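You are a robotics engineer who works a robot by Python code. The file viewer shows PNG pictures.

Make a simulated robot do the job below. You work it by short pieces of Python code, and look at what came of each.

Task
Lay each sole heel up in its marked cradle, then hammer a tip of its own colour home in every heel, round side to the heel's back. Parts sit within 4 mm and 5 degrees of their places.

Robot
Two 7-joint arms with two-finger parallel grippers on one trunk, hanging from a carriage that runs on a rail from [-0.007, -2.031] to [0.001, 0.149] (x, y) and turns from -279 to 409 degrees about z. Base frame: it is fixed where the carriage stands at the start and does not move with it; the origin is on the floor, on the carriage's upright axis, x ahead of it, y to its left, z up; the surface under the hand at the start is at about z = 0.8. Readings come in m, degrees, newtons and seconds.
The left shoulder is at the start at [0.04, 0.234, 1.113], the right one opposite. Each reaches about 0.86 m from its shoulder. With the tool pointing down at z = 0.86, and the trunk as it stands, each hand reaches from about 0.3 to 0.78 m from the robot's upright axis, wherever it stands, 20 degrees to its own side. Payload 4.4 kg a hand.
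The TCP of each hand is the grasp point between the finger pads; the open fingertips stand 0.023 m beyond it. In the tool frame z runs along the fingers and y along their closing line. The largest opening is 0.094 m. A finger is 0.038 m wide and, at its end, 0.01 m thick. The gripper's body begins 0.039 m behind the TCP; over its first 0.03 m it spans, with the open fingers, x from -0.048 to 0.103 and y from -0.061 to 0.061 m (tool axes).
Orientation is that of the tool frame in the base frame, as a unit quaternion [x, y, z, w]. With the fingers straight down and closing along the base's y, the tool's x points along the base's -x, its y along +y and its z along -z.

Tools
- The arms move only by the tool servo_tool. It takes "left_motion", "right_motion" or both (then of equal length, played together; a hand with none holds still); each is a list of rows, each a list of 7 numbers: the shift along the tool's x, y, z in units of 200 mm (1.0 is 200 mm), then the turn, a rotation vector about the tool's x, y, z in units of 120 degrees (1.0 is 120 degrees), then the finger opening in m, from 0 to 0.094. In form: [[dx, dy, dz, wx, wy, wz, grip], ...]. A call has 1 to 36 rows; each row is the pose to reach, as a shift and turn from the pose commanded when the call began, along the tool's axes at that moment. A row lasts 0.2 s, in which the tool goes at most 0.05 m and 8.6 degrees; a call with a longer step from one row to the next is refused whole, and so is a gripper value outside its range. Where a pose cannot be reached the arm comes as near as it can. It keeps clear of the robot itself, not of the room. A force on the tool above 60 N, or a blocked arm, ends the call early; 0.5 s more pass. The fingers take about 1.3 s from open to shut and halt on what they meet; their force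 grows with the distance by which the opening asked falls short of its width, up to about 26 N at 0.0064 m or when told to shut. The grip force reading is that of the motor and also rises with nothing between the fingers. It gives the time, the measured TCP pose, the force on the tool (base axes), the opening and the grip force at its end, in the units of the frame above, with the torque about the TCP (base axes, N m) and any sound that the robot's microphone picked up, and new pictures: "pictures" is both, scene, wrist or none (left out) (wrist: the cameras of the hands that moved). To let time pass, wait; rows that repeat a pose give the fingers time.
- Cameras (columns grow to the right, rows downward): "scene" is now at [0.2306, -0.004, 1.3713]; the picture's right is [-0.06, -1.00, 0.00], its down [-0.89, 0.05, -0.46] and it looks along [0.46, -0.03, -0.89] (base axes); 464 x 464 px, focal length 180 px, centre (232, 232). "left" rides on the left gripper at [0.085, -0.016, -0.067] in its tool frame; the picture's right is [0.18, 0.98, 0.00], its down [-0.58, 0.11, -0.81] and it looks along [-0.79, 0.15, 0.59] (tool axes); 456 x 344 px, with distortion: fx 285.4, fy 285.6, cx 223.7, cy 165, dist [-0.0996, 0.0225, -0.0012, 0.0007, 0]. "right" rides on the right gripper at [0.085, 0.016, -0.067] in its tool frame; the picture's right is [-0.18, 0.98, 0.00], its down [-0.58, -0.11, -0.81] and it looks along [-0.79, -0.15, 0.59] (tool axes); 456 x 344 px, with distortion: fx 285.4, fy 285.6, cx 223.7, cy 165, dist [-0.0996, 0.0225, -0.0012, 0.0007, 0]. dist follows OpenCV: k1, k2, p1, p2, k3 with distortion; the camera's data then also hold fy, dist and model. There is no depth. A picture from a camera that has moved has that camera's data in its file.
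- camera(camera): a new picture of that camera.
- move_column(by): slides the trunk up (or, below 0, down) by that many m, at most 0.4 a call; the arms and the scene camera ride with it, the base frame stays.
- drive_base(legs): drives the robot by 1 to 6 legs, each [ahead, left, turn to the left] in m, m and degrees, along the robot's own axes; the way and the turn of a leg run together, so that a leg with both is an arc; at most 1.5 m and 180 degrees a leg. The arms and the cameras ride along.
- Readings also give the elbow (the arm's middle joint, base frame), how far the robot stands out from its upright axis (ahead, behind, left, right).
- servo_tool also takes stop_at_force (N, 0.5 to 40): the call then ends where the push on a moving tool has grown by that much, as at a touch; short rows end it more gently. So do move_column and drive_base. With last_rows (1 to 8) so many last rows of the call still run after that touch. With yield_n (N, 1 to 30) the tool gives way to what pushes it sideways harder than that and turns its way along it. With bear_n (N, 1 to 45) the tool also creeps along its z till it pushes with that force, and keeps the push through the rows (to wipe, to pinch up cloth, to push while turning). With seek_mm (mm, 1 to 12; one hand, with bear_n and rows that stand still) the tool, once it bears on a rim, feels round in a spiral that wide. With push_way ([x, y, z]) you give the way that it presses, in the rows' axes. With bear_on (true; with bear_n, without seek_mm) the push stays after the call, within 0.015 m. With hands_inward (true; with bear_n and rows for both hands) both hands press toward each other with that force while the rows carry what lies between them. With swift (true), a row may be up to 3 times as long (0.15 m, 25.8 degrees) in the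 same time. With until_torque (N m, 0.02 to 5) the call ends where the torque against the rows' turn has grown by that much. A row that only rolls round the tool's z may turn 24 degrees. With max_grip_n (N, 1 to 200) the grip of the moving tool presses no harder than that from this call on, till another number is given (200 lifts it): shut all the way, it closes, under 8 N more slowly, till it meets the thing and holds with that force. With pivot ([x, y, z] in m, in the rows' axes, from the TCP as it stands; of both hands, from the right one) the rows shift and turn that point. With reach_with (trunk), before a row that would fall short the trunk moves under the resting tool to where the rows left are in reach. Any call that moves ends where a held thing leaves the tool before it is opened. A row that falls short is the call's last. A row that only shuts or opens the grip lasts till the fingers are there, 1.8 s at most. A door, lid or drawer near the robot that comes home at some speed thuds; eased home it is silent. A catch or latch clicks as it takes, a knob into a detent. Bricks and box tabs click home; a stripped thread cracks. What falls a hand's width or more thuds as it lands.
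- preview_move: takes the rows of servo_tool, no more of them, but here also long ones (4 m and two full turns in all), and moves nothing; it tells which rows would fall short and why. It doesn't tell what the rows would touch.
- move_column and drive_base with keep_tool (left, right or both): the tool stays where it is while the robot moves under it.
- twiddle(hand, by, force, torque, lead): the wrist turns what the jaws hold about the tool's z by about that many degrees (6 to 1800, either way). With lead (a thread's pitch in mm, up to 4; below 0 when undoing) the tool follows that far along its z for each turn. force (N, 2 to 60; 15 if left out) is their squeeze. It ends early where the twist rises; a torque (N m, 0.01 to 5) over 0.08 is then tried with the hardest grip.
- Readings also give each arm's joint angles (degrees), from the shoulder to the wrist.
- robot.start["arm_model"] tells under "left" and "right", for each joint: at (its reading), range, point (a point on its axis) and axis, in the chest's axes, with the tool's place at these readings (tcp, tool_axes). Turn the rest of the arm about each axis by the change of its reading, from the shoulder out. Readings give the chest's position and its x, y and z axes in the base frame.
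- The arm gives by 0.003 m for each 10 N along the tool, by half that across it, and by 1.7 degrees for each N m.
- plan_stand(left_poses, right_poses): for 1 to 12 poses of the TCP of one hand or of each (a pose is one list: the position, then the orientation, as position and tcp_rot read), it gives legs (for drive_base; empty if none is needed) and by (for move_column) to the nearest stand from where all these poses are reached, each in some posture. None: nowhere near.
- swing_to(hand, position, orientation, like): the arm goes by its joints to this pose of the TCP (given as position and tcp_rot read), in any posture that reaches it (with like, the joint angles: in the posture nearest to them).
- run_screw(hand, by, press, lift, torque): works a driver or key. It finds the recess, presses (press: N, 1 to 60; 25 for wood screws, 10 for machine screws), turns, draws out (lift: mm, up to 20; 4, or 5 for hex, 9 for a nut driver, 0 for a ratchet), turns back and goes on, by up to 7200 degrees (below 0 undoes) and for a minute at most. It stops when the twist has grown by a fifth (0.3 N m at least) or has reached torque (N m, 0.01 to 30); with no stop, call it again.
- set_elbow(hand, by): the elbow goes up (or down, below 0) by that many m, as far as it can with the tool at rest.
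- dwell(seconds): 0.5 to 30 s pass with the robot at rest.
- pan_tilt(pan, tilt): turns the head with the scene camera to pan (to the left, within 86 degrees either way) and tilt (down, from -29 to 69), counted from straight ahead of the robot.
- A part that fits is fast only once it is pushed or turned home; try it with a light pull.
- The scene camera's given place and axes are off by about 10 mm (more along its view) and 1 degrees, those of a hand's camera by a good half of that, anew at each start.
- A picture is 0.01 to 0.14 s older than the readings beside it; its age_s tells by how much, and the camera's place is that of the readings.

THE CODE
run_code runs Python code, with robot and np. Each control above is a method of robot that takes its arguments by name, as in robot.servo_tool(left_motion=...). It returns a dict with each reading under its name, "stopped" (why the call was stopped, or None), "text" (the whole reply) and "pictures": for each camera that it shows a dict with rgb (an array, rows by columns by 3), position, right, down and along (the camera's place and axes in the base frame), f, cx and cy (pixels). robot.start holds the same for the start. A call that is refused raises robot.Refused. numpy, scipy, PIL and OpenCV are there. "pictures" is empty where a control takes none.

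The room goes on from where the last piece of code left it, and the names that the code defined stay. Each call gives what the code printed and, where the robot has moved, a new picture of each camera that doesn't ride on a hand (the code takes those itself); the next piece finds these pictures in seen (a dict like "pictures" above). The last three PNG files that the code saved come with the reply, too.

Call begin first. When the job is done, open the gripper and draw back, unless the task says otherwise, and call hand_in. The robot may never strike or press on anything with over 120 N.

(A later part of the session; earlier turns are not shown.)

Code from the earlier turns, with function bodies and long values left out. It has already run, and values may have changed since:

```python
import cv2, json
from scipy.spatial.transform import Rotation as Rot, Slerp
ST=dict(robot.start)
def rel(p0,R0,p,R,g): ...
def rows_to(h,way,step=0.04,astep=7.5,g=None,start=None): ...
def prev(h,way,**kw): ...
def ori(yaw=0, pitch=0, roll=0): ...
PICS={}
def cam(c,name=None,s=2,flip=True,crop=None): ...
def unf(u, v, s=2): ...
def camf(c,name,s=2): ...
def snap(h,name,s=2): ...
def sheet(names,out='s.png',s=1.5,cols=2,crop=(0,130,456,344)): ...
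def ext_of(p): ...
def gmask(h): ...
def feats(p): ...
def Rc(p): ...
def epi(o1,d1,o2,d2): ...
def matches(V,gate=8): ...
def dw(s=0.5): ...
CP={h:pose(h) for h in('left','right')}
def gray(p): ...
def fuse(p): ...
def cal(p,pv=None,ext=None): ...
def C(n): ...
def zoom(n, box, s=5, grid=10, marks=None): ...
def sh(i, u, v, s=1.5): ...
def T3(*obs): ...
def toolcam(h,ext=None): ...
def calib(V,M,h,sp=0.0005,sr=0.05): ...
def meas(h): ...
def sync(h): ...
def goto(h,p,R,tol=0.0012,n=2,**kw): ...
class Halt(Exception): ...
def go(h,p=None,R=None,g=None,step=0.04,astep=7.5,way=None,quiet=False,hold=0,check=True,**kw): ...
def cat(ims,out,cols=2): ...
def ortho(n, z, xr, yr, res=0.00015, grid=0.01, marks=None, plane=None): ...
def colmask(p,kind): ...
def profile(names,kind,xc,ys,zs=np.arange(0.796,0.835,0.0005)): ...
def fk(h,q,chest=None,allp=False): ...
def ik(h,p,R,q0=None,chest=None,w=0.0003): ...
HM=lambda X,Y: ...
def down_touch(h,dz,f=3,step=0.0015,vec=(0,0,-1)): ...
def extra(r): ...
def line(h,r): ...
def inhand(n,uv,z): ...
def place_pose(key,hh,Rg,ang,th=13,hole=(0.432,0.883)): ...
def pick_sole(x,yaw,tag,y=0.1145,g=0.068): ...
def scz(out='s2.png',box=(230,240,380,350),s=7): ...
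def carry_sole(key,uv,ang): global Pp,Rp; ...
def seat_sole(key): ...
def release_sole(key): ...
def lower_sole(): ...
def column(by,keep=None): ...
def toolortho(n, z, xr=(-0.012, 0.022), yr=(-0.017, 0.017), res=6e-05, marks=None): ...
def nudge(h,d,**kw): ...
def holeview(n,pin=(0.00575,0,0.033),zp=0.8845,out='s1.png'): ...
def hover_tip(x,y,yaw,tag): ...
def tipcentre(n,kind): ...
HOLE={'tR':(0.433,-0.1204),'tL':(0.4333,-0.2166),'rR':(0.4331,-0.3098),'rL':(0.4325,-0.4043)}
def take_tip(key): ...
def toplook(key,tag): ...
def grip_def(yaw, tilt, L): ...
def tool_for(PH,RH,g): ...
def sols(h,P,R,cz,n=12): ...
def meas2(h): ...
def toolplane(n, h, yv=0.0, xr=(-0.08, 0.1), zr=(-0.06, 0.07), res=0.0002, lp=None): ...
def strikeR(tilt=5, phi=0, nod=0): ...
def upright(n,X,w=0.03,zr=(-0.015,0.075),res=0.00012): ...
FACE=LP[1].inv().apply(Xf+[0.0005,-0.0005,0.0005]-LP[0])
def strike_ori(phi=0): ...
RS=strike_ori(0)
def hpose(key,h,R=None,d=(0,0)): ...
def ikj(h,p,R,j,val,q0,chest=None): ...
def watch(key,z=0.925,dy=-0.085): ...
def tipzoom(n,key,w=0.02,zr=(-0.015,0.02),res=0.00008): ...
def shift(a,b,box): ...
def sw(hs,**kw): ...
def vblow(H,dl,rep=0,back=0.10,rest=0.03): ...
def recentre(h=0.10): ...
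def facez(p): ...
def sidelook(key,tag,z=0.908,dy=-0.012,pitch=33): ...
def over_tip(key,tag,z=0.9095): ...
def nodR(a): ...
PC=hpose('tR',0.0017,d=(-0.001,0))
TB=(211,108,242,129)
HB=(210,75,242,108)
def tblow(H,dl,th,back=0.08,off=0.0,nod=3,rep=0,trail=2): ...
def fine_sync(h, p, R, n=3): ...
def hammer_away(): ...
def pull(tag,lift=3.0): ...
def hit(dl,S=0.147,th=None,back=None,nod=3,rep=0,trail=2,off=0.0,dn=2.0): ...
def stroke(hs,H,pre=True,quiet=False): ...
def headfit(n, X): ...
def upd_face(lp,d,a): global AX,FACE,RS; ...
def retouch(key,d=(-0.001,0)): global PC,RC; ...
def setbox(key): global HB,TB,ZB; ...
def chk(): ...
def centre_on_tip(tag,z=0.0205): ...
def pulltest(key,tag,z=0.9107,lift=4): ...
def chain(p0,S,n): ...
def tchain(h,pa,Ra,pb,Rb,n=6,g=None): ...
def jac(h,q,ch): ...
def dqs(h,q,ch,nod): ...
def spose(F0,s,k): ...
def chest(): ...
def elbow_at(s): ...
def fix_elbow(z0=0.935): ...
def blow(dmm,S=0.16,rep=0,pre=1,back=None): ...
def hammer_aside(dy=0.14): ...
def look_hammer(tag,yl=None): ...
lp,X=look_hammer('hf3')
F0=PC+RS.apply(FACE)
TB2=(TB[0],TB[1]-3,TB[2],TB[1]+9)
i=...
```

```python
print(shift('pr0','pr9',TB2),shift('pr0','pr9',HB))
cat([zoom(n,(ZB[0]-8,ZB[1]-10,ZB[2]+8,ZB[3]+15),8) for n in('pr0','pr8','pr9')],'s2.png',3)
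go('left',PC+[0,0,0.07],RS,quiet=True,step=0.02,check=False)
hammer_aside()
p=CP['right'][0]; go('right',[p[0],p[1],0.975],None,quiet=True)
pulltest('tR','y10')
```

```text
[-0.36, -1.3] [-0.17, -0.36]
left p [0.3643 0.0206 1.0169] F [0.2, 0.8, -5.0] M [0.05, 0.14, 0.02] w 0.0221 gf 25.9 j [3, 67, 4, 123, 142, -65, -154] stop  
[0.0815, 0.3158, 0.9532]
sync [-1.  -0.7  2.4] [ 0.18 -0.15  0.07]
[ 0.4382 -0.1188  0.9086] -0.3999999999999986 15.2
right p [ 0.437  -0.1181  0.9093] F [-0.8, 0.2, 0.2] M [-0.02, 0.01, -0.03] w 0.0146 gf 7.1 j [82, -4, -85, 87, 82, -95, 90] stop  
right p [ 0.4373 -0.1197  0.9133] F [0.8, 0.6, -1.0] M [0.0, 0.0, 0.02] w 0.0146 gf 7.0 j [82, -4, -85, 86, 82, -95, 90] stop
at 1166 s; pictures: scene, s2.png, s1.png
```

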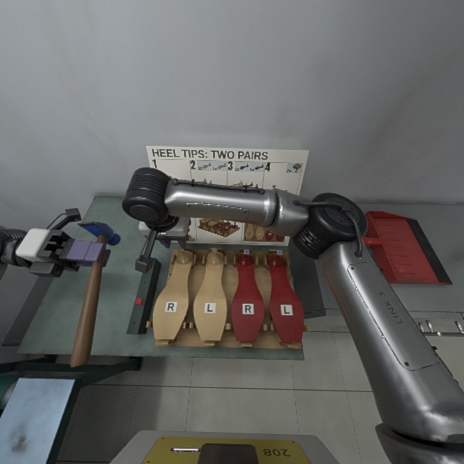

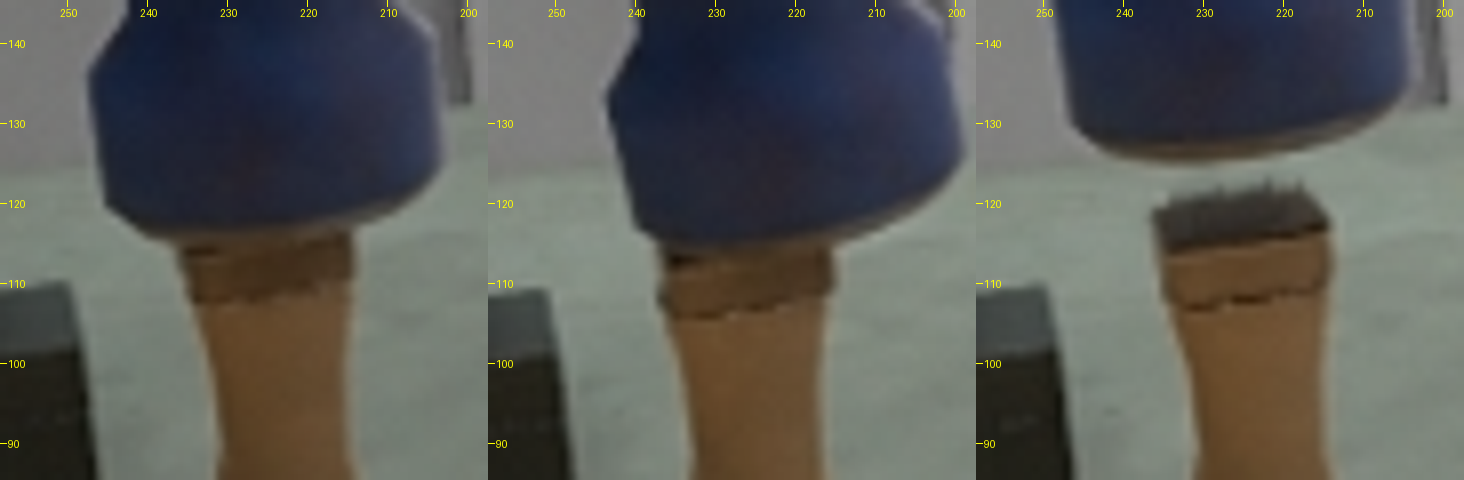

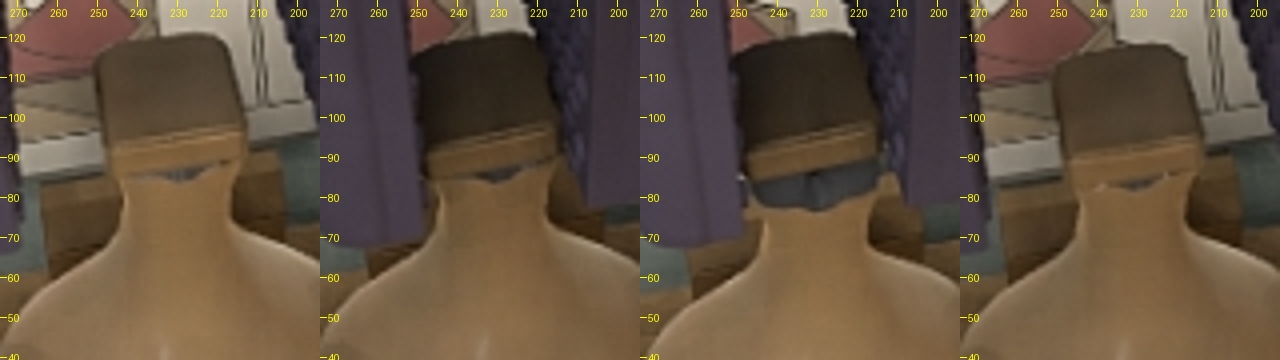

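```python
GB=(200,15,280,80)
def grip_track(a,b):
    # vertical shift of the head's near edge in the left picture (px); inward is positive
    def edge(n):
        im=PICS[n]['rgb'].astype(float); bl=cv2.GaussianBlur((im[...,2]-im[...,0]).astype(np.float32),(0,0),0.8); out=[]
        for u in range(225,262,3):
            c=bl[5:150,u]; g=c[:-2]-c[2:]; k=int(np.argmax(g)); w=np.clip(g[max(k-2,0):k+3],0,None); out.append(6+(np.arange(max(k-2,0),k+3)*w).sum()/w.sum())
        return np.array(out)
    return float(np.median(edge(b)-edge(a)))
print([round(grip_track('n33',n),1) for n in('n40','n41','n42','n43','n44','pl0')])
go('right',[0.42,-0.25,0.985],ori(60,20),g=0.094,quiet=True); go('right',[0.42,-0.25,0.985],ori(90,30),quiet=True)
go('left',hpose('tR',0.08),RS,quiet=True,step=0.02); fix_elbow(); watch('tR')
dw(); snap('left','n50'); snap('right','s50'); print('since hf3',grip_track('n44','n50'))
REF='s50'; LREF='n50'; BN=[50,50]; setbox('tR'); FZ=(FACE.copy(),'n44')
def track():
    global FACE
    n='n%d'%BN[1]; d=grip_track(FZ[1],n)*0.275e-3; FACE=FZ[0]+[0,0,-d]; return round(d*1e3,1)
def chk(show=True):
    a='s%d'%BN[0]; la='n%d'%BN[1]; BN[0]+=1;BN[1]+=1; b='s%d'%BN[0]; lb='n%d'%BN[1]
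    dw(); snap('right',b); snap('left',lb)
    print('   ',b,'tip',shift(a,b,TB),'heel',shift(a,b,HB),'grip px',round(grip_track(la,lb),2),'total mm',track())
    if show: cat([zoom(n,ZB,10) for n in(REF,a,b)],'s2.png',3); sheet([LREF,lb],'s1.png')
print(track(),F0)
for d in (20,25,29,33,36): blow(d); chk()
```

```text
[-0.1, -0.8, 8.0, 14.0, 23.2, 23.0]
since hf3 -5.936176405894585
-1.6 [ 0.435  -0.1194  0.8894]
dl 20 start [ 1.5 -1.  -1.5] end [11.2 -3.1 -3.9] dt 2.1 F [0.0, 0.2, -4.6] w 0.0221 j [46, 62, -38, 132, 126, -42, -142] []
    s51 tip [0.11, 0.1] heel [0.04, 0.42] grip px -0.05 total mm -1.6
dl 25 start [ 7.8 -0.8 -2.5] end [ 3.5 -2.9 -4.7] dt 1.5 F [-0.9, 0.3, -4.8] w 0.0221 j [46, 63, -39, 133, 126, -41, -143] []
    s52 tip [-0.12, 0.18] heel [-0.26, 0.1] grip px 1.16 total mm -1.2
dl 29 start [ 3.2 -2.3 -3.3] end [ 3.2 -6.1  1.7] dt 2.1 F [0.1, -0.5, -5.8] w 0.0221 j [47, 63, -40, 134, 126, -40, -140] []
    s53 tip [0.25, -0.1] heel [0.36, -0.11] grip px -0.08 total mm -1.3
dl 33 start [ 2.5 -4.4  1.7] end [-1.7  4.   5.4] dt 1.9 F [-1.7, -0.7, -4.4] w 0.0221 j [45, 64, -38, 134, 128, -41, -142] []
    s54 tip [0.28, -0.08] heel [-0.15, 0.05] grip px 0.07 total mm -1.2
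dl 36 start [-1.4  3.8  4.3] end [-2.5  2.9  1. ] dt 2.1 F [-0.1, 0.8, -5.1] w 0.0221 j [45, 64, -39, 134, 128, -40, -143] []
    s55 tip [0.07, -0.1] heel [0.19, -0.09] grip px 4.09 total mm -0.1
at 1195 s; pictures: scene, s2.png, s1.png
```

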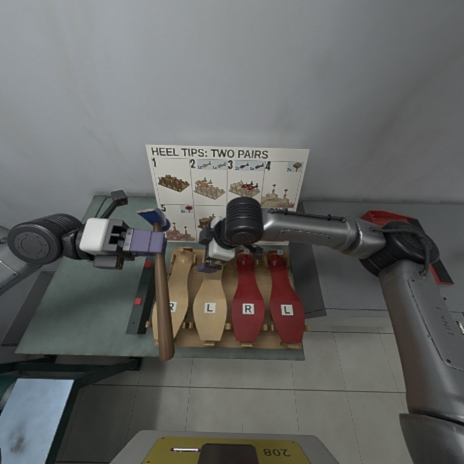

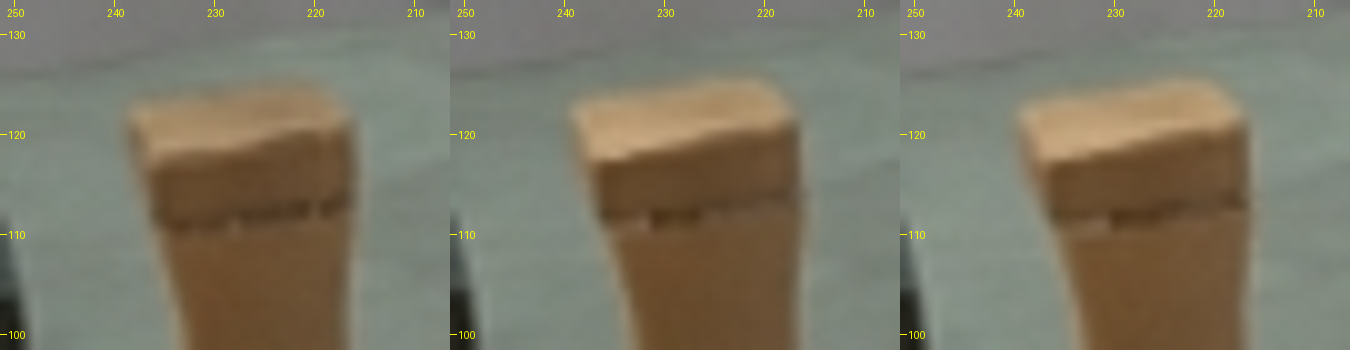

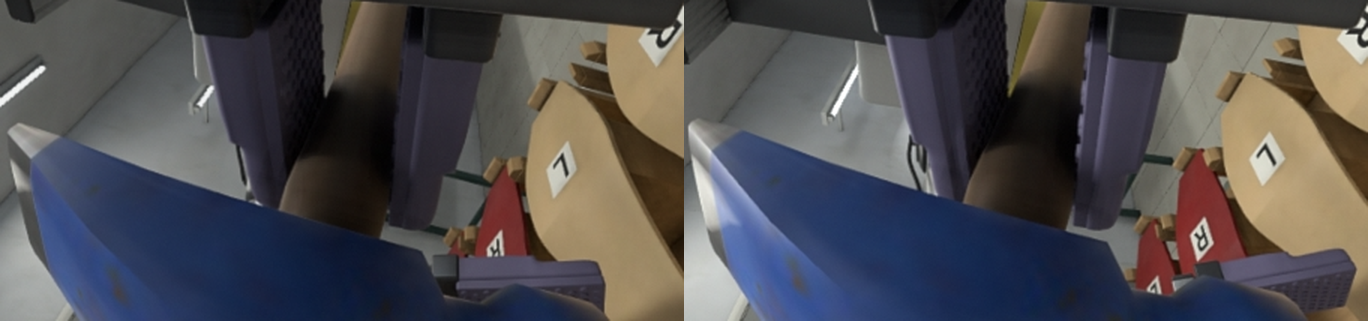

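```python
for i in range(8):
    blow(42); chk()
    if abs(FACE[2])>0.012 or ST['left_grip_width']<0.021: break
print(FACE)
```

```text
dl 42 start [-2.   0.7  1.7] end [-0.6  8.7  4.6] dt 1.5 F [-0.5, -1.2, -5.4] w 0.0221 j [43, 65, -38, 134, 129, -41, -144] []
    s56 tip [-0.48, 0.25] heel [-0.43, 0.22] grip px 3.03 total mm 0.8
dl 42 start [-0.8  5.6  3.3] end [ 2.7 -0.5  7. ] dt 1.4 F [0.1, 0.5, -3.9] w 0.0221 j [46, 63, -40, 133, 128, -40, -143] []
    s57 tip [0.08, -0.07] heel [0.09, -0.12] grip px 10.85 total mm 3.6
dl 42 start [2.2 0.  4.8] end [  3.1 -11.9   5.9] dt 2.0 F [-0.2, 0.1, -5.2] w 0.0222 j [48, 61, -42, 133, 124, -39, -139] []
    s58 tip [0.1, -0.01] heel [0.19, -0.07] grip px 6.93 total mm 5.5
dl 42 start [ 3.5 -8.1  4.1] end [-7.4 -1.4  1.3] dt 2.2 F [0.5, 0.1, -5.7] w 0.0222 j [44, 63, -40, 135, 125, -39, -141] []
    s59 tip [0.08, -0.12] heel [0.16, -0.06] grip px 1.03 total mm 5.8
dl 42 start [-4.8 -1.9 -0.2] end [-1.5 -0.9  1.2] dt 1.5 F [0.5, -0.3, -4.4] w 0.0222 j [45, 63, -40, 134, 125, -40, -142] []
    s60 tip [-0.24, 0.21] heel [-0.29, 0.12] grip px 9.38 total mm 8.5
dl 42 start [0.1 0.3 1.6] end [-4.6 -0.3 -1.9] dt 1.5 F [-0.4, -0.6, -5.0] w 0.0222 j [44, 62, -40, 135, 124, -39, -142] []
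    s61 tip [0.08, 0.05] heel [0.06, -0.03] grip px 4.99 total mm 9.9
dl 42 start [-2.4  0.8 -1.6] end [-6.2 -4.6  0.5] dt 1.5 F [0.5, 0.6, -4.4] w 0.0222 j [46, 62, -42, 135, 122, -38, -139] []
    s62 tip [-0.09, -0.1] heel [-0.04, 0.03] grip px 7.28 total mm 11.8
dl 42 start [-3.6 -4.3 -0. ] end [ 1.8  6.5 -2.4] dt 2.1 F [-0.3, -0.8, -4.6] w 0.0222 j [45, 63, -41, 133, 126, -39, -143] []
    s63 tip [0.27, -0.12] heel [0.37, -0.12] grip px 3.22 total mm 11.9
[ 0.0547 -0.0478 -0.0036]
at 1221 s; pictures: scene, s2.png, s1.png
```

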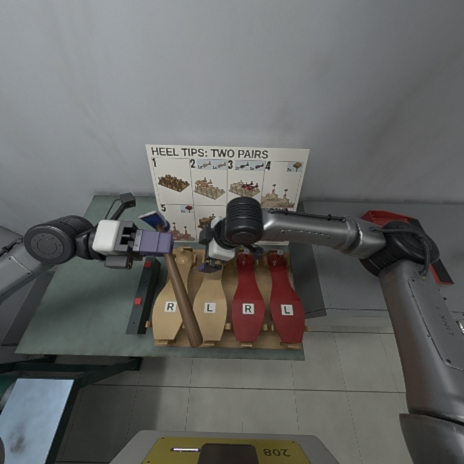

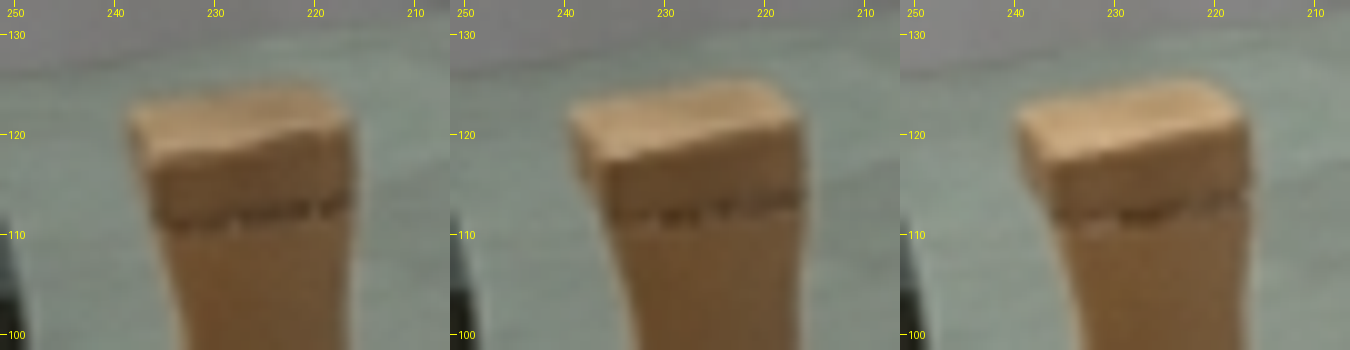

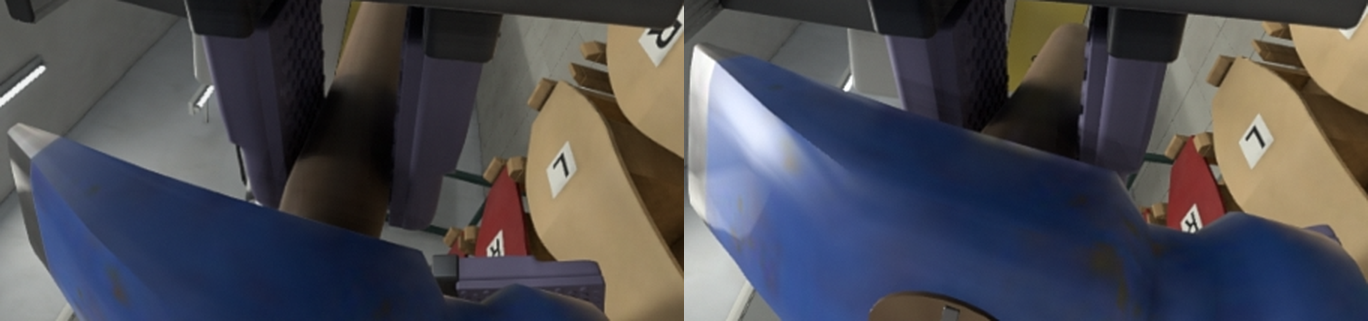

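```python
p=CP['right'][0]; go('right',[p[0],p[1]-0.03,0.95],None,quiet=True); go('right',[0.42,-0.33,0.99],ori(70,20),quiet=True)
go('left',[0.40,-0.06,1.02],RS,quiet=True,step=0.02,hold=1); lp=meas('left'); print(lp[0],ST['left_elbow'])
def scene_ortho(z,xr,yr,res=0.0005,out='s1.png'):
    p=dict(robot.camera(camera='scene')['pictures']['scene'])
    for k in('position','right','down','along'): p[k]=np.array(p[k])
    im=ortho(p,z,xr,yr,res,0.02); im.save(out); return im
scene_ortho(1.015,(0.18,0.52),(-0.22,0.06),0.0004)
```

```text
[ 0.4015 -0.0595  1.019 ] [0.1597, 0.298, 0.9671]
at 1226 s; pictures: scene, s1.png
```

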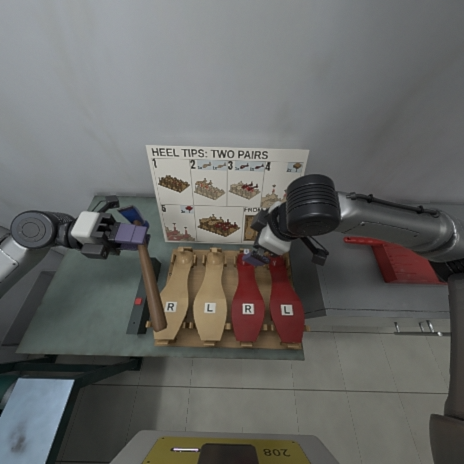

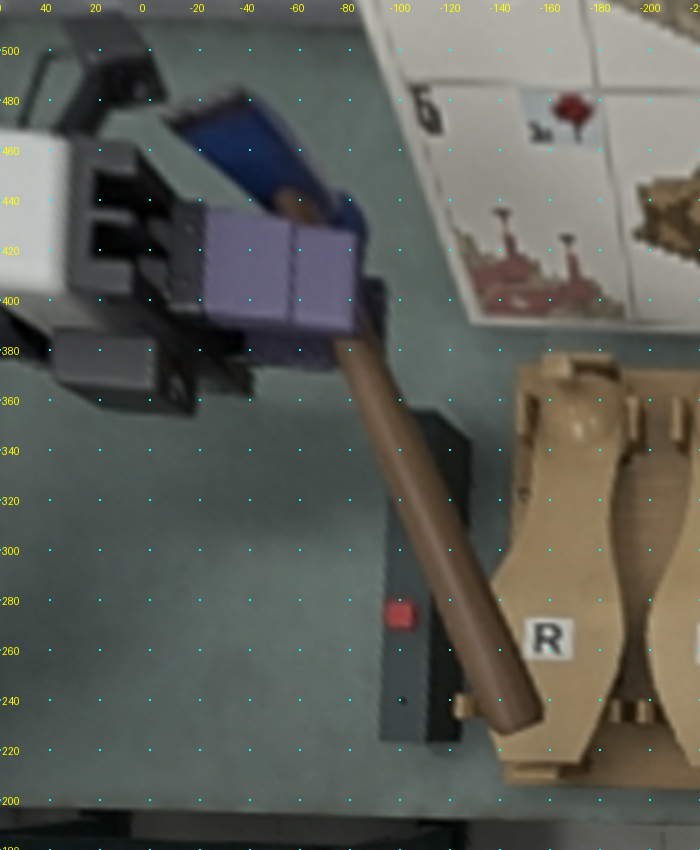

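```python
R=ori(90,60)
go('right',[0.32,-0.22,1.04],R,g=0.0,max_grip_n=10,quiet=True)
goto('right',[0.30,-0.16,1.027],R,step=0.015,tol=0.002,n=1); line('right',ST)
go('right',[0.30,-0.115,1.031],R,step=0.003,stop_at_force=5)
scene_ortho(1.015,(0.18,0.52),(-0.22,0.06),0.0004); dw(); snap('left','n64'); print(grip_track('n44','n64')*0.275); sheet(['n44','n64'],'s2.png')
```

```text
right p [ 0.3    -0.1607  1.0281] F [-0.6, -0.5, -0.9] M [0.01, -0.01, 0.0] w 0.0 gf 16.4 j [70, 18, -70, 135, 62, -57, 25] stop  
right p [ 0.2983 -0.1163  1.0311] F [-0.9, -1.7, 0.8] M [0.04, 0.02, 0.02] w 0.0 gf 15.7 j [71, 11, -71, 130, 59, -58, 27] stop  
-10.222136509320155
at 1235 s; pictures: scene, s1.png, s2.png
```

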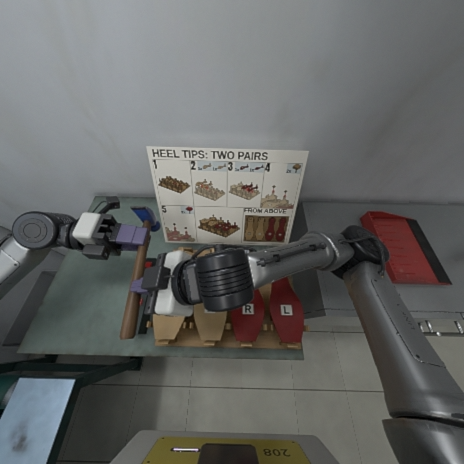

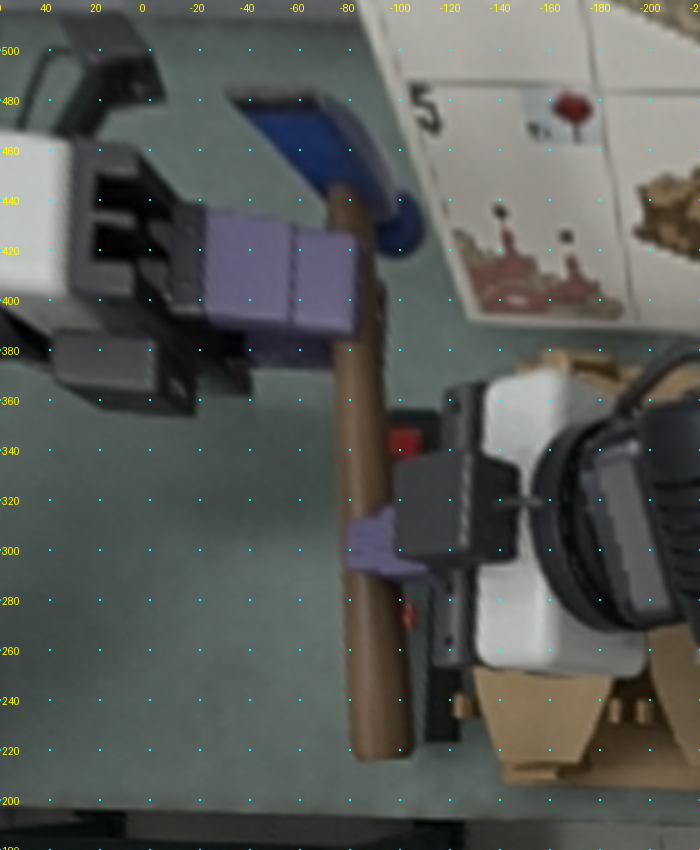

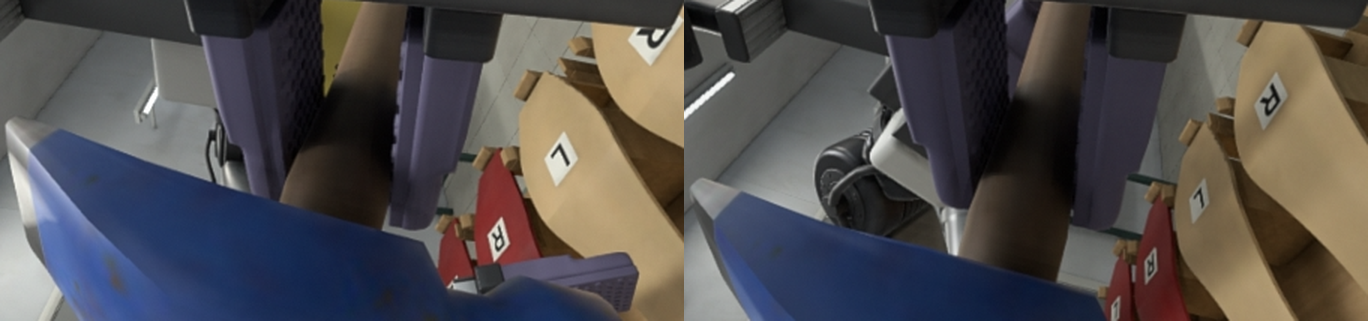

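```python
go('right',[0.30,-0.16,1.035],None,step=0.01,quiet=True)
RL0=strikeR(0); RR0=Rot.from_matrix(np.array([[1,0,0],[0,0,-1],[0,1,0]]).T.astype(float))
go('right',[0.34,-0.36,1.04],ori(90,70),g=0.05,max_grip_n=200,quiet=True)
for Rt in (RR0,RR0*Rot.from_euler('z',180,degrees=True)):
    print((Rt*CP['right'][1].inv()).as_rotvec(degrees=True).round(), robot.preview_move(right_motion=rows_to('right',[([0.335,-0.33,1.05],Rt),([0.335,-0.235,1.05],Rt)],0.04,7.5,start=CP['right']))['text'][:300])
line('right',ST)
```

```text
[ 16. -89.  16.] every row is in reach
[ 16.  89. -16.] every row is in reach
right p [ 0.3366 -0.3597  1.0398] F [-0.2, -0.2, -0.3] M [0.02, -0.02, 0.04] w 0.0504 gf 0.2 j [59, 58, -54, 140, 106, -40, -20] stop
at 1239 s; pictures: scene
```

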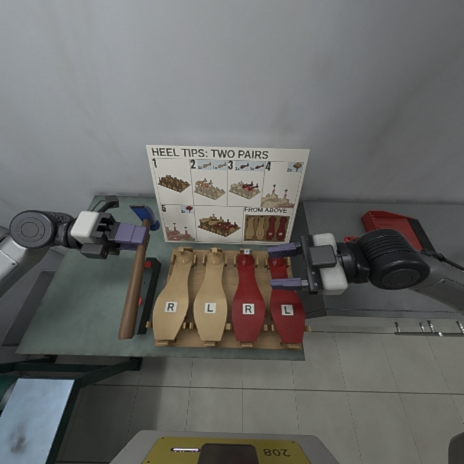

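```python
RR1=RR0*Rot.from_euler('z',180,degrees=True)
go('right',[0.335,-0.33,1.05],RR1,quiet=True)
go('left',[0.39,-0.12,1.05],RL0,quiet=True,step=0.015,astep=3)
go('left',[0.39,-0.21,1.05],RL0,quiet=True,step=0.015); fine_sync('left',[0.39,-0.21,1.05],RL0); go('left',[0.39,-0.21,1.05],RL0,quiet=True)
fine_sync('right',[0.335,-0.30,1.05],RR1)
go('right',[0.335,-0.262,1.05],RR1,quiet=True,step=0.005,stop_at_force=4); dw(); snap('right','ho1'); snap('left','ho1l'); line('left',ST); line('right',ST); print(ST['left_elbow'],ST['right_elbow'])
sheet(['ho1','ho1l'],'s2.png',crop=(0,60,456,344)); scene_ortho(1.05,(0.18,0.52),(-0.36,-0.1),0.0004)
```

```text
sync [-1.4  0.3 -1.4] [ 0.1  -0.02 -0.09]
sync [-0.7 -1.6 -0.5] [-0.01  0.26 -0.2 ]
left p [ 0.3913 -0.2115  1.0505] F [-0.1, -0.6, -5.5] M [0.06, 0.18, 0.01] w 0.0222 gf 25.6 j [48, 47, -48, 130, 116, -30, -129] stop  
right p [ 0.3372 -0.2601  1.0501] F [-0.8, 0.6, -0.4] M [-0.02, 0.02, 0.01] w 0.0504 gf 0.0 j [87, 46, -97, 138, 116, 5, 56] stop  
[0.2595, 0.2263, 0.9303] [0.3199, -0.7482, 1.0812]
at 1256 s; pictures: scene, s2.png, s1.png
```

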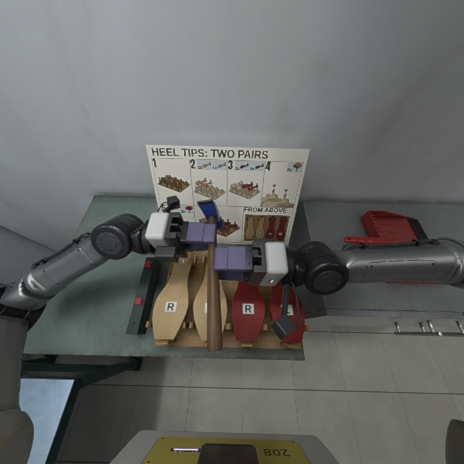

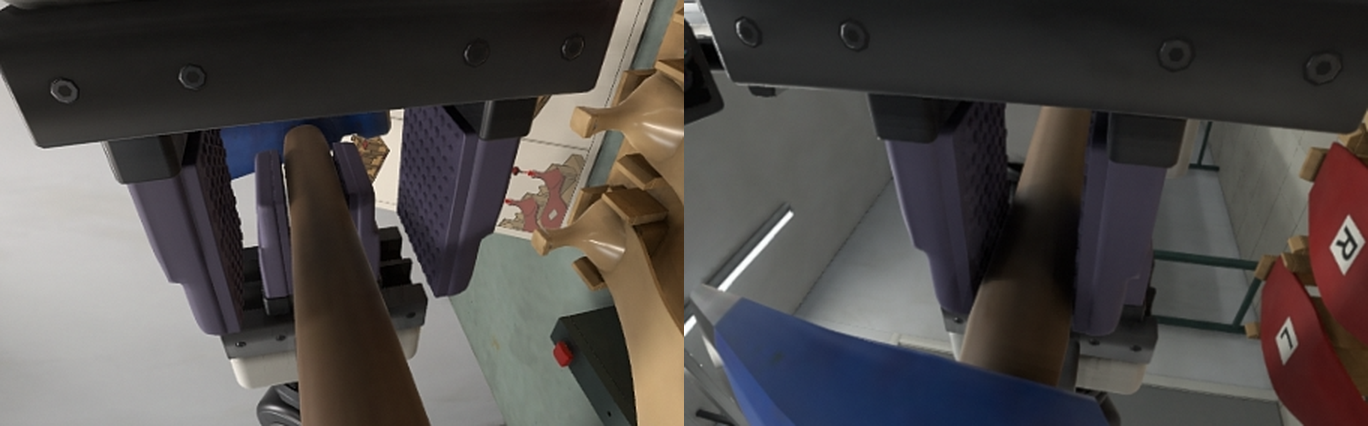

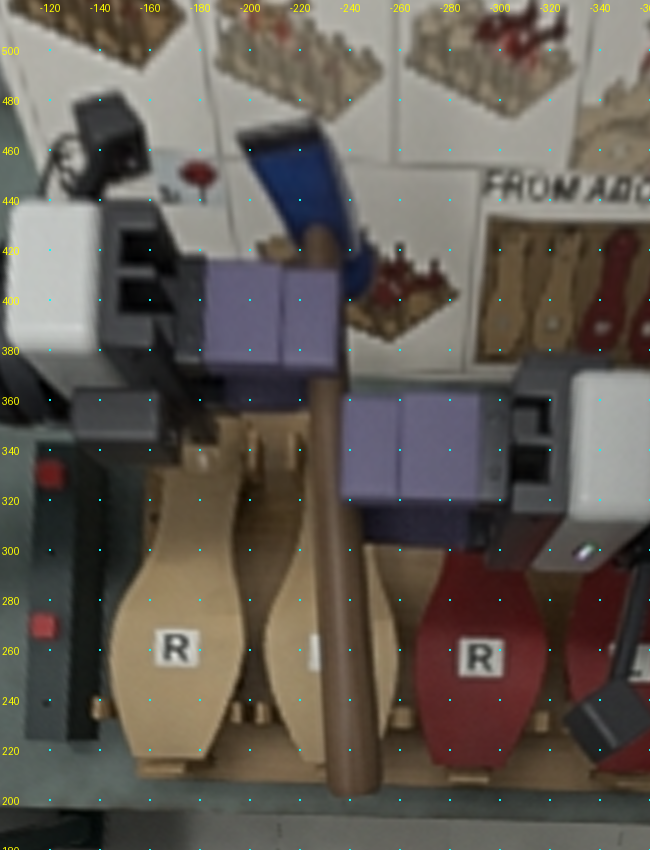

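```python
nudge('right',(-1,21,0),step=0.003,stop_at_force=4)
go('right',None,None,g=0.0,max_grip_n=200,quiet=True); r=dw(1.0); line('right',r); line('left',r)
snap('right','ho2'); snap('left','ho2l'); sheet(['ho2','ho2l'],'s2.png',crop=(0,60,456,344)); scene_ortho(1.05,(0.18,0.52),(-0.36,-0.1),0.0004)
```

```text
right p [ 0.3348 -0.2397  1.0493] F [0.4, -0.2, -0.6] M [-0.01, 0.03, 0.0] w 0.0248 gf 26.3 j [92, 41, -102, 138, 123, 10, 50] stop  
left p [ 0.3912 -0.2115  1.0505] F [-1.1, 0.0, -4.3] M [0.03, 0.18, -0.05] w 0.0222 gf 26.2 j [48, 47, -48, 130, 116, -30, -129] stop
at 1260 s; pictures: scene, s2.png, s1.png
```

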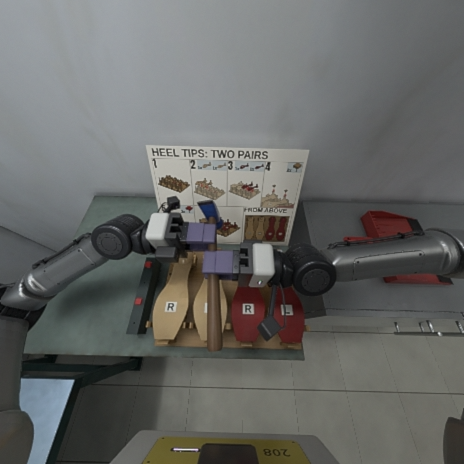

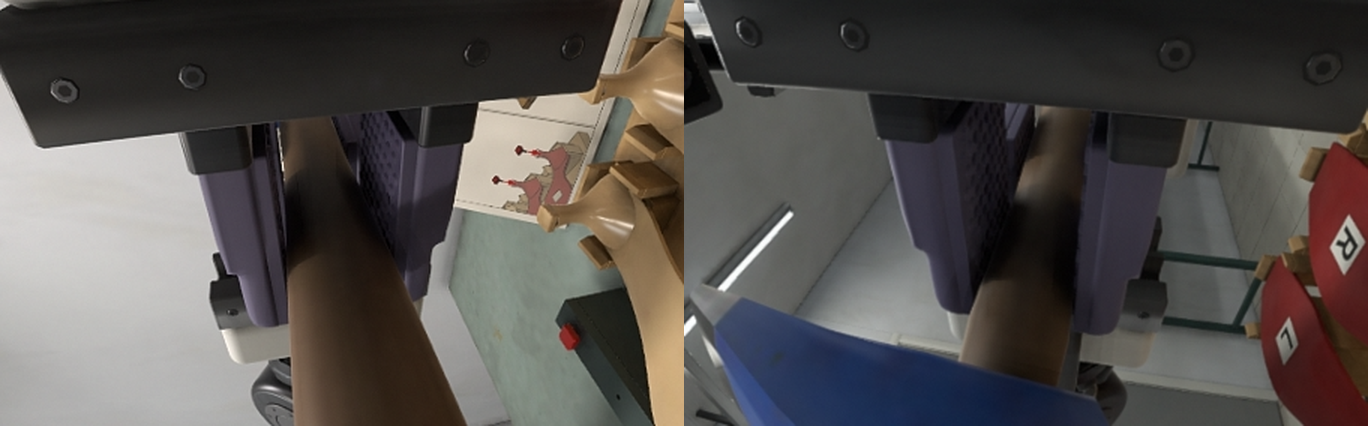

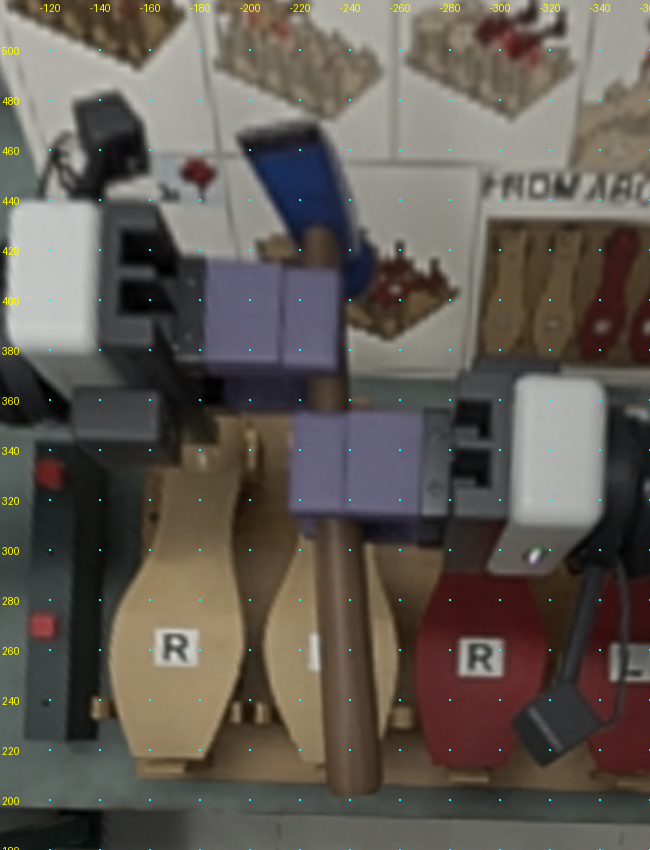

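```python
go('left',None,None,g=0.028,quiet=True); r=dw(0.8); line('right',r); line('left',r); snap('left','ho3l')
go('left',None,None,g=0.038,quiet=True); r=dw(0.8); line('right',r); line('left',r); snap('left','ho4l'); snap('right','ho4')
sheet(['ho2l','ho3l','ho4l','ho4'],'s2.png',crop=(0,60,456,344)); scene_ortho(1.05,(0.18,0.52),(-0.36,-0.1),0.0004)
```

```text
right p [ 0.3346 -0.2399  1.0493] F [-0.2, -0.1, -0.6] M [-0.09, 0.41, -0.01] w 0.0248 gf 26.0 j [92, 41, -102, 138, 123, 10, 51] stop  
left p [ 0.391  -0.2115  1.0504] F [0.0, -0.5, -0.5] M [-0.01, -0.02, -0.02] w 0.0286 gf 0.0 j [48, 47, -48, 130, 116, -30, -129] stop  
right p [ 0.3346 -0.2399  1.0493] F [-0.4, 0.7, -0.1] M [-0.05, 0.43, 0.0] w 0.0248 gf 26.8 j [92, 41, -102, 138, 123, 10, 51] stop  
left p [ 0.3907 -0.2115  1.0502] F [0.1, 0.4, -0.4] M [0.0, -0.05, 0.04] w 0.0383 gf 0.0 j [48, 47, -48, 130, 116, -30, -129] stop
at 1264 s; pictures: scene, s2.png, s1.png
```

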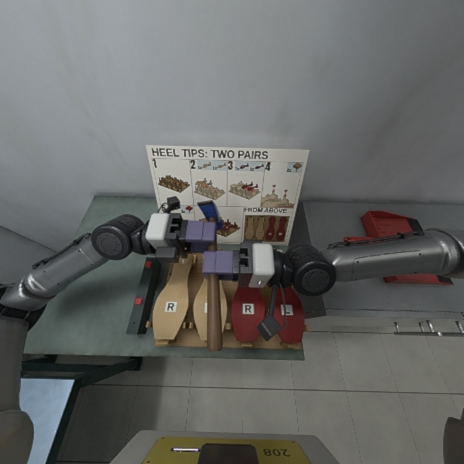

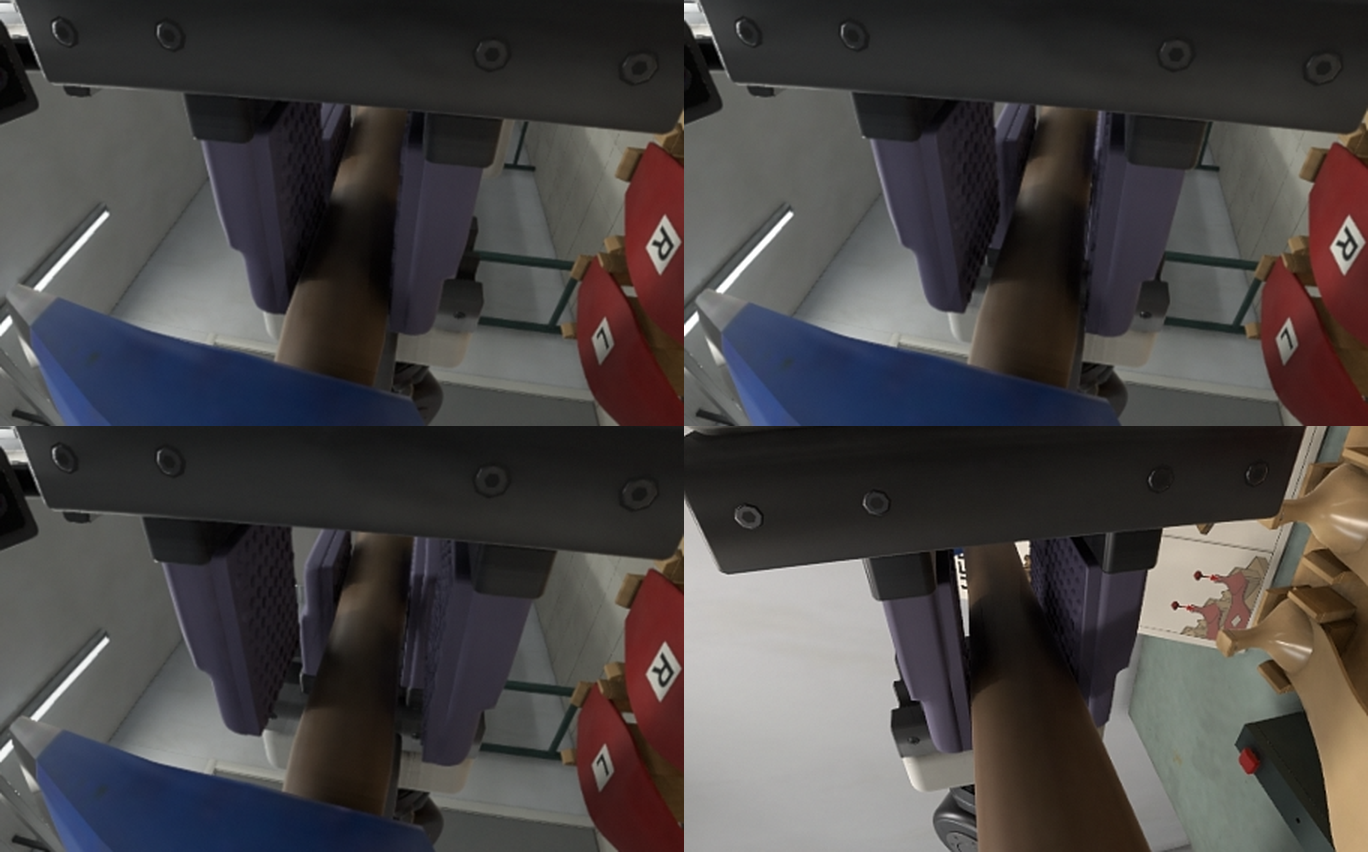

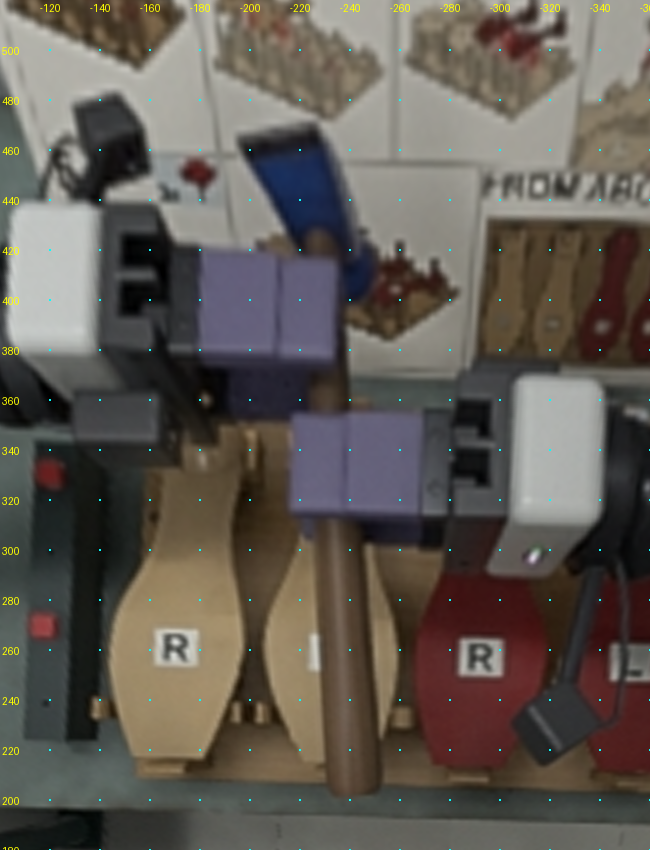

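```python
p,R=CP['left']
r=go('left',p+[0.003,-0.012,-0.0013],Rot.from_euler('z',8,degrees=True)*R,step=0.002,astep=1.5,stop_at_force=3); assert not r['stopped']
go('left',None,None,g=0.0,max_grip_n=200,quiet=True); r=dw(1.0); line('right',r); line('left',r)
assert 0.021<r['left_grip_width']<0.024 and r['left_grip_force']>24
go('right',None,None,g=0.032,quiet=True); r=dw(0.6); line('right',r); line('left',r)
go('right',None,None,g=0.05,quiet=True); nudge('right',(0,-50,0),step=0.008,stop_at_force=4); dw(); snap('left','ho5l'); snap('right','ho5')
sheet(['ho5l','ho5'],'s2.png',crop=(0,60,456,344)); scene_ortho(1.05,(0.18,0.52),(-0.36,-0.1),0.0004)
```

```text
left p [ 0.3946 -0.2224  1.0484] F [0.7, 0.7, 1.0] M [-0.03, 0.03, 0.01] w 0.0383 gf 0.1 j [56, 50, -59, 134, 97, -18, -110] stop  
right p [ 0.3346 -0.2399  1.0495] F [-0.2, 1.6, 0.0] M [-0.03, 0.27, 0.05] w 0.0248 gf 26.4 j [92, 41, -102, 138, 123, 10, 50] stop  
left p [ 0.3944 -0.2226  1.0481] F [0.3, -1.1, -0.1] M [-0.03, 0.1, -0.05] w 0.0223 gf 25.7 j [56, 50, -59, 134, 97, -18, -110] stop  
right p [ 0.3348 -0.2394  1.0516] F [0.5, -0.1, 0.6] M [0.02, 0.02, -0.02] w 0.0316 gf 0.0 j [91, 41, -100, 137, 122, 9, 51] stop  
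left p [ 0.3936 -0.2223  1.0484] F [-0.6, 0.8, -0.8] M [-0.01, 0.15, -0.02] w 0.0223 gf 25.9 j [56, 50, -59, 134, 97, -18, -110] stop
at 1273 s; pictures: scene, s2.png, s1.png
```

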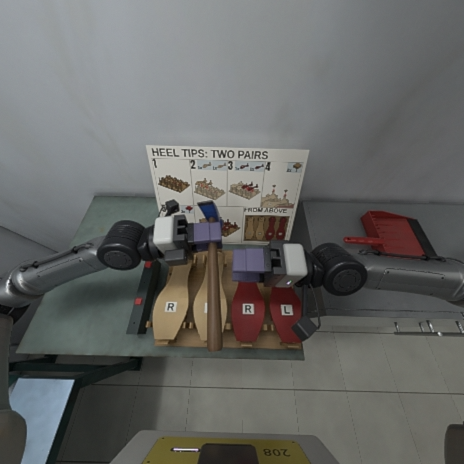

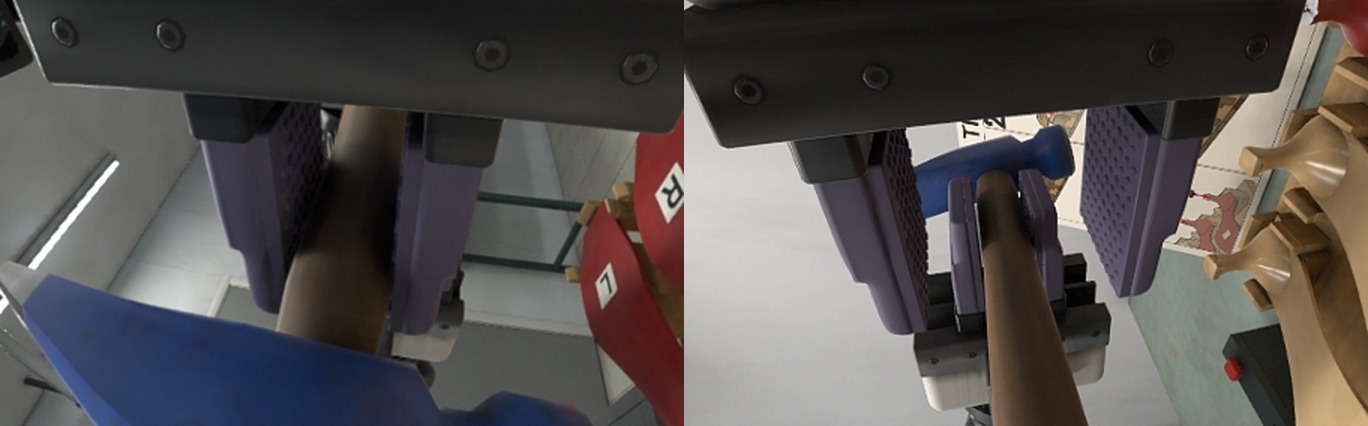

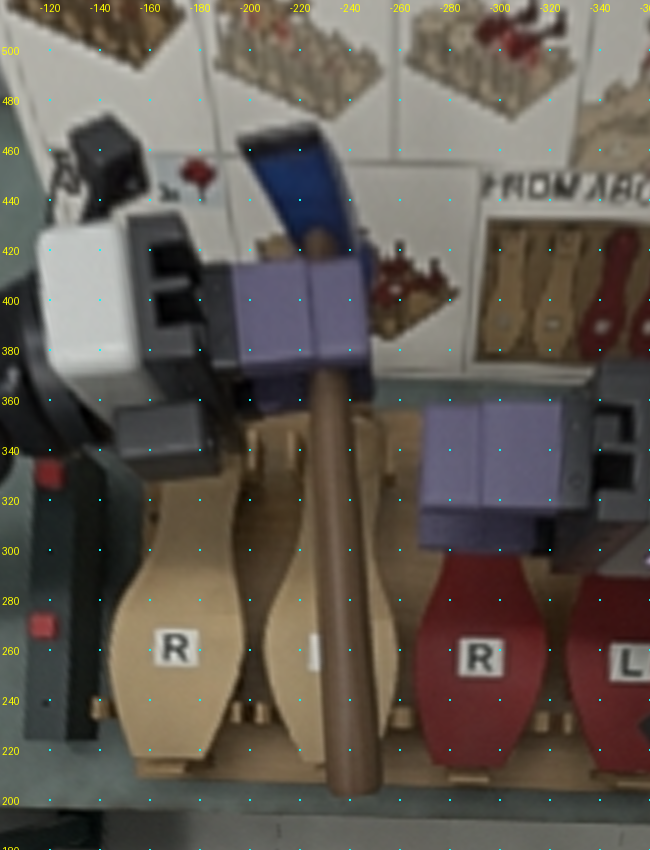

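```python
nudge('right',(0,-60,0),step=0.02)
go('right',[0.38,-0.36,1.03],ori(90,50),quiet=True); line('right',ST)
go('left',[0.37,-0.12,1.04],RS,quiet=True,step=0.015,astep=3); line('left',ST); fix_elbow()
FACE=np.array([0.0522,-0.0478,0.0135])
lp,X=look_hammer('hf4'); line('left',ST); snap('left','n70'); print(grip_track('n44','n70')*0.275)
```

```text
right p [ 0.3807 -0.3581  1.0309] F [-0.4, -0.5, 1.2] M [0.03, -0.02, 0.0] w 0.0491 gf 0.0 j [69, 50, -57, 132, 101, -62, -14] stop  
left p [ 0.3722 -0.1204  1.0392] F [-0.5, 0.7, -0.4] M [0.05, 0.16, -0.03] w 0.0223 gf 26.2 j [44, 64, -41, 133, 129, -41, -137] stop  
hf4b view dir [0.6598 0.7514 0.    ] height 0.0281094538536657 dist 0.21963210756057178
hf4a view dir [0.0226 0.9997 0.    ] height 0.040612682459836846 dist 0.20412950889783782
left p [ 0.3514 -0.0685  0.9983] F [0.0, 0.4, -0.1] M [0.01, 0.15, 0.06] w 0.0223 gf 25.4 j [24, 72, -28, 133, 140, -44, -155] stop  
-4.454635486547346
at 1287 s; pictures: scene, s1.png, s2.png
```

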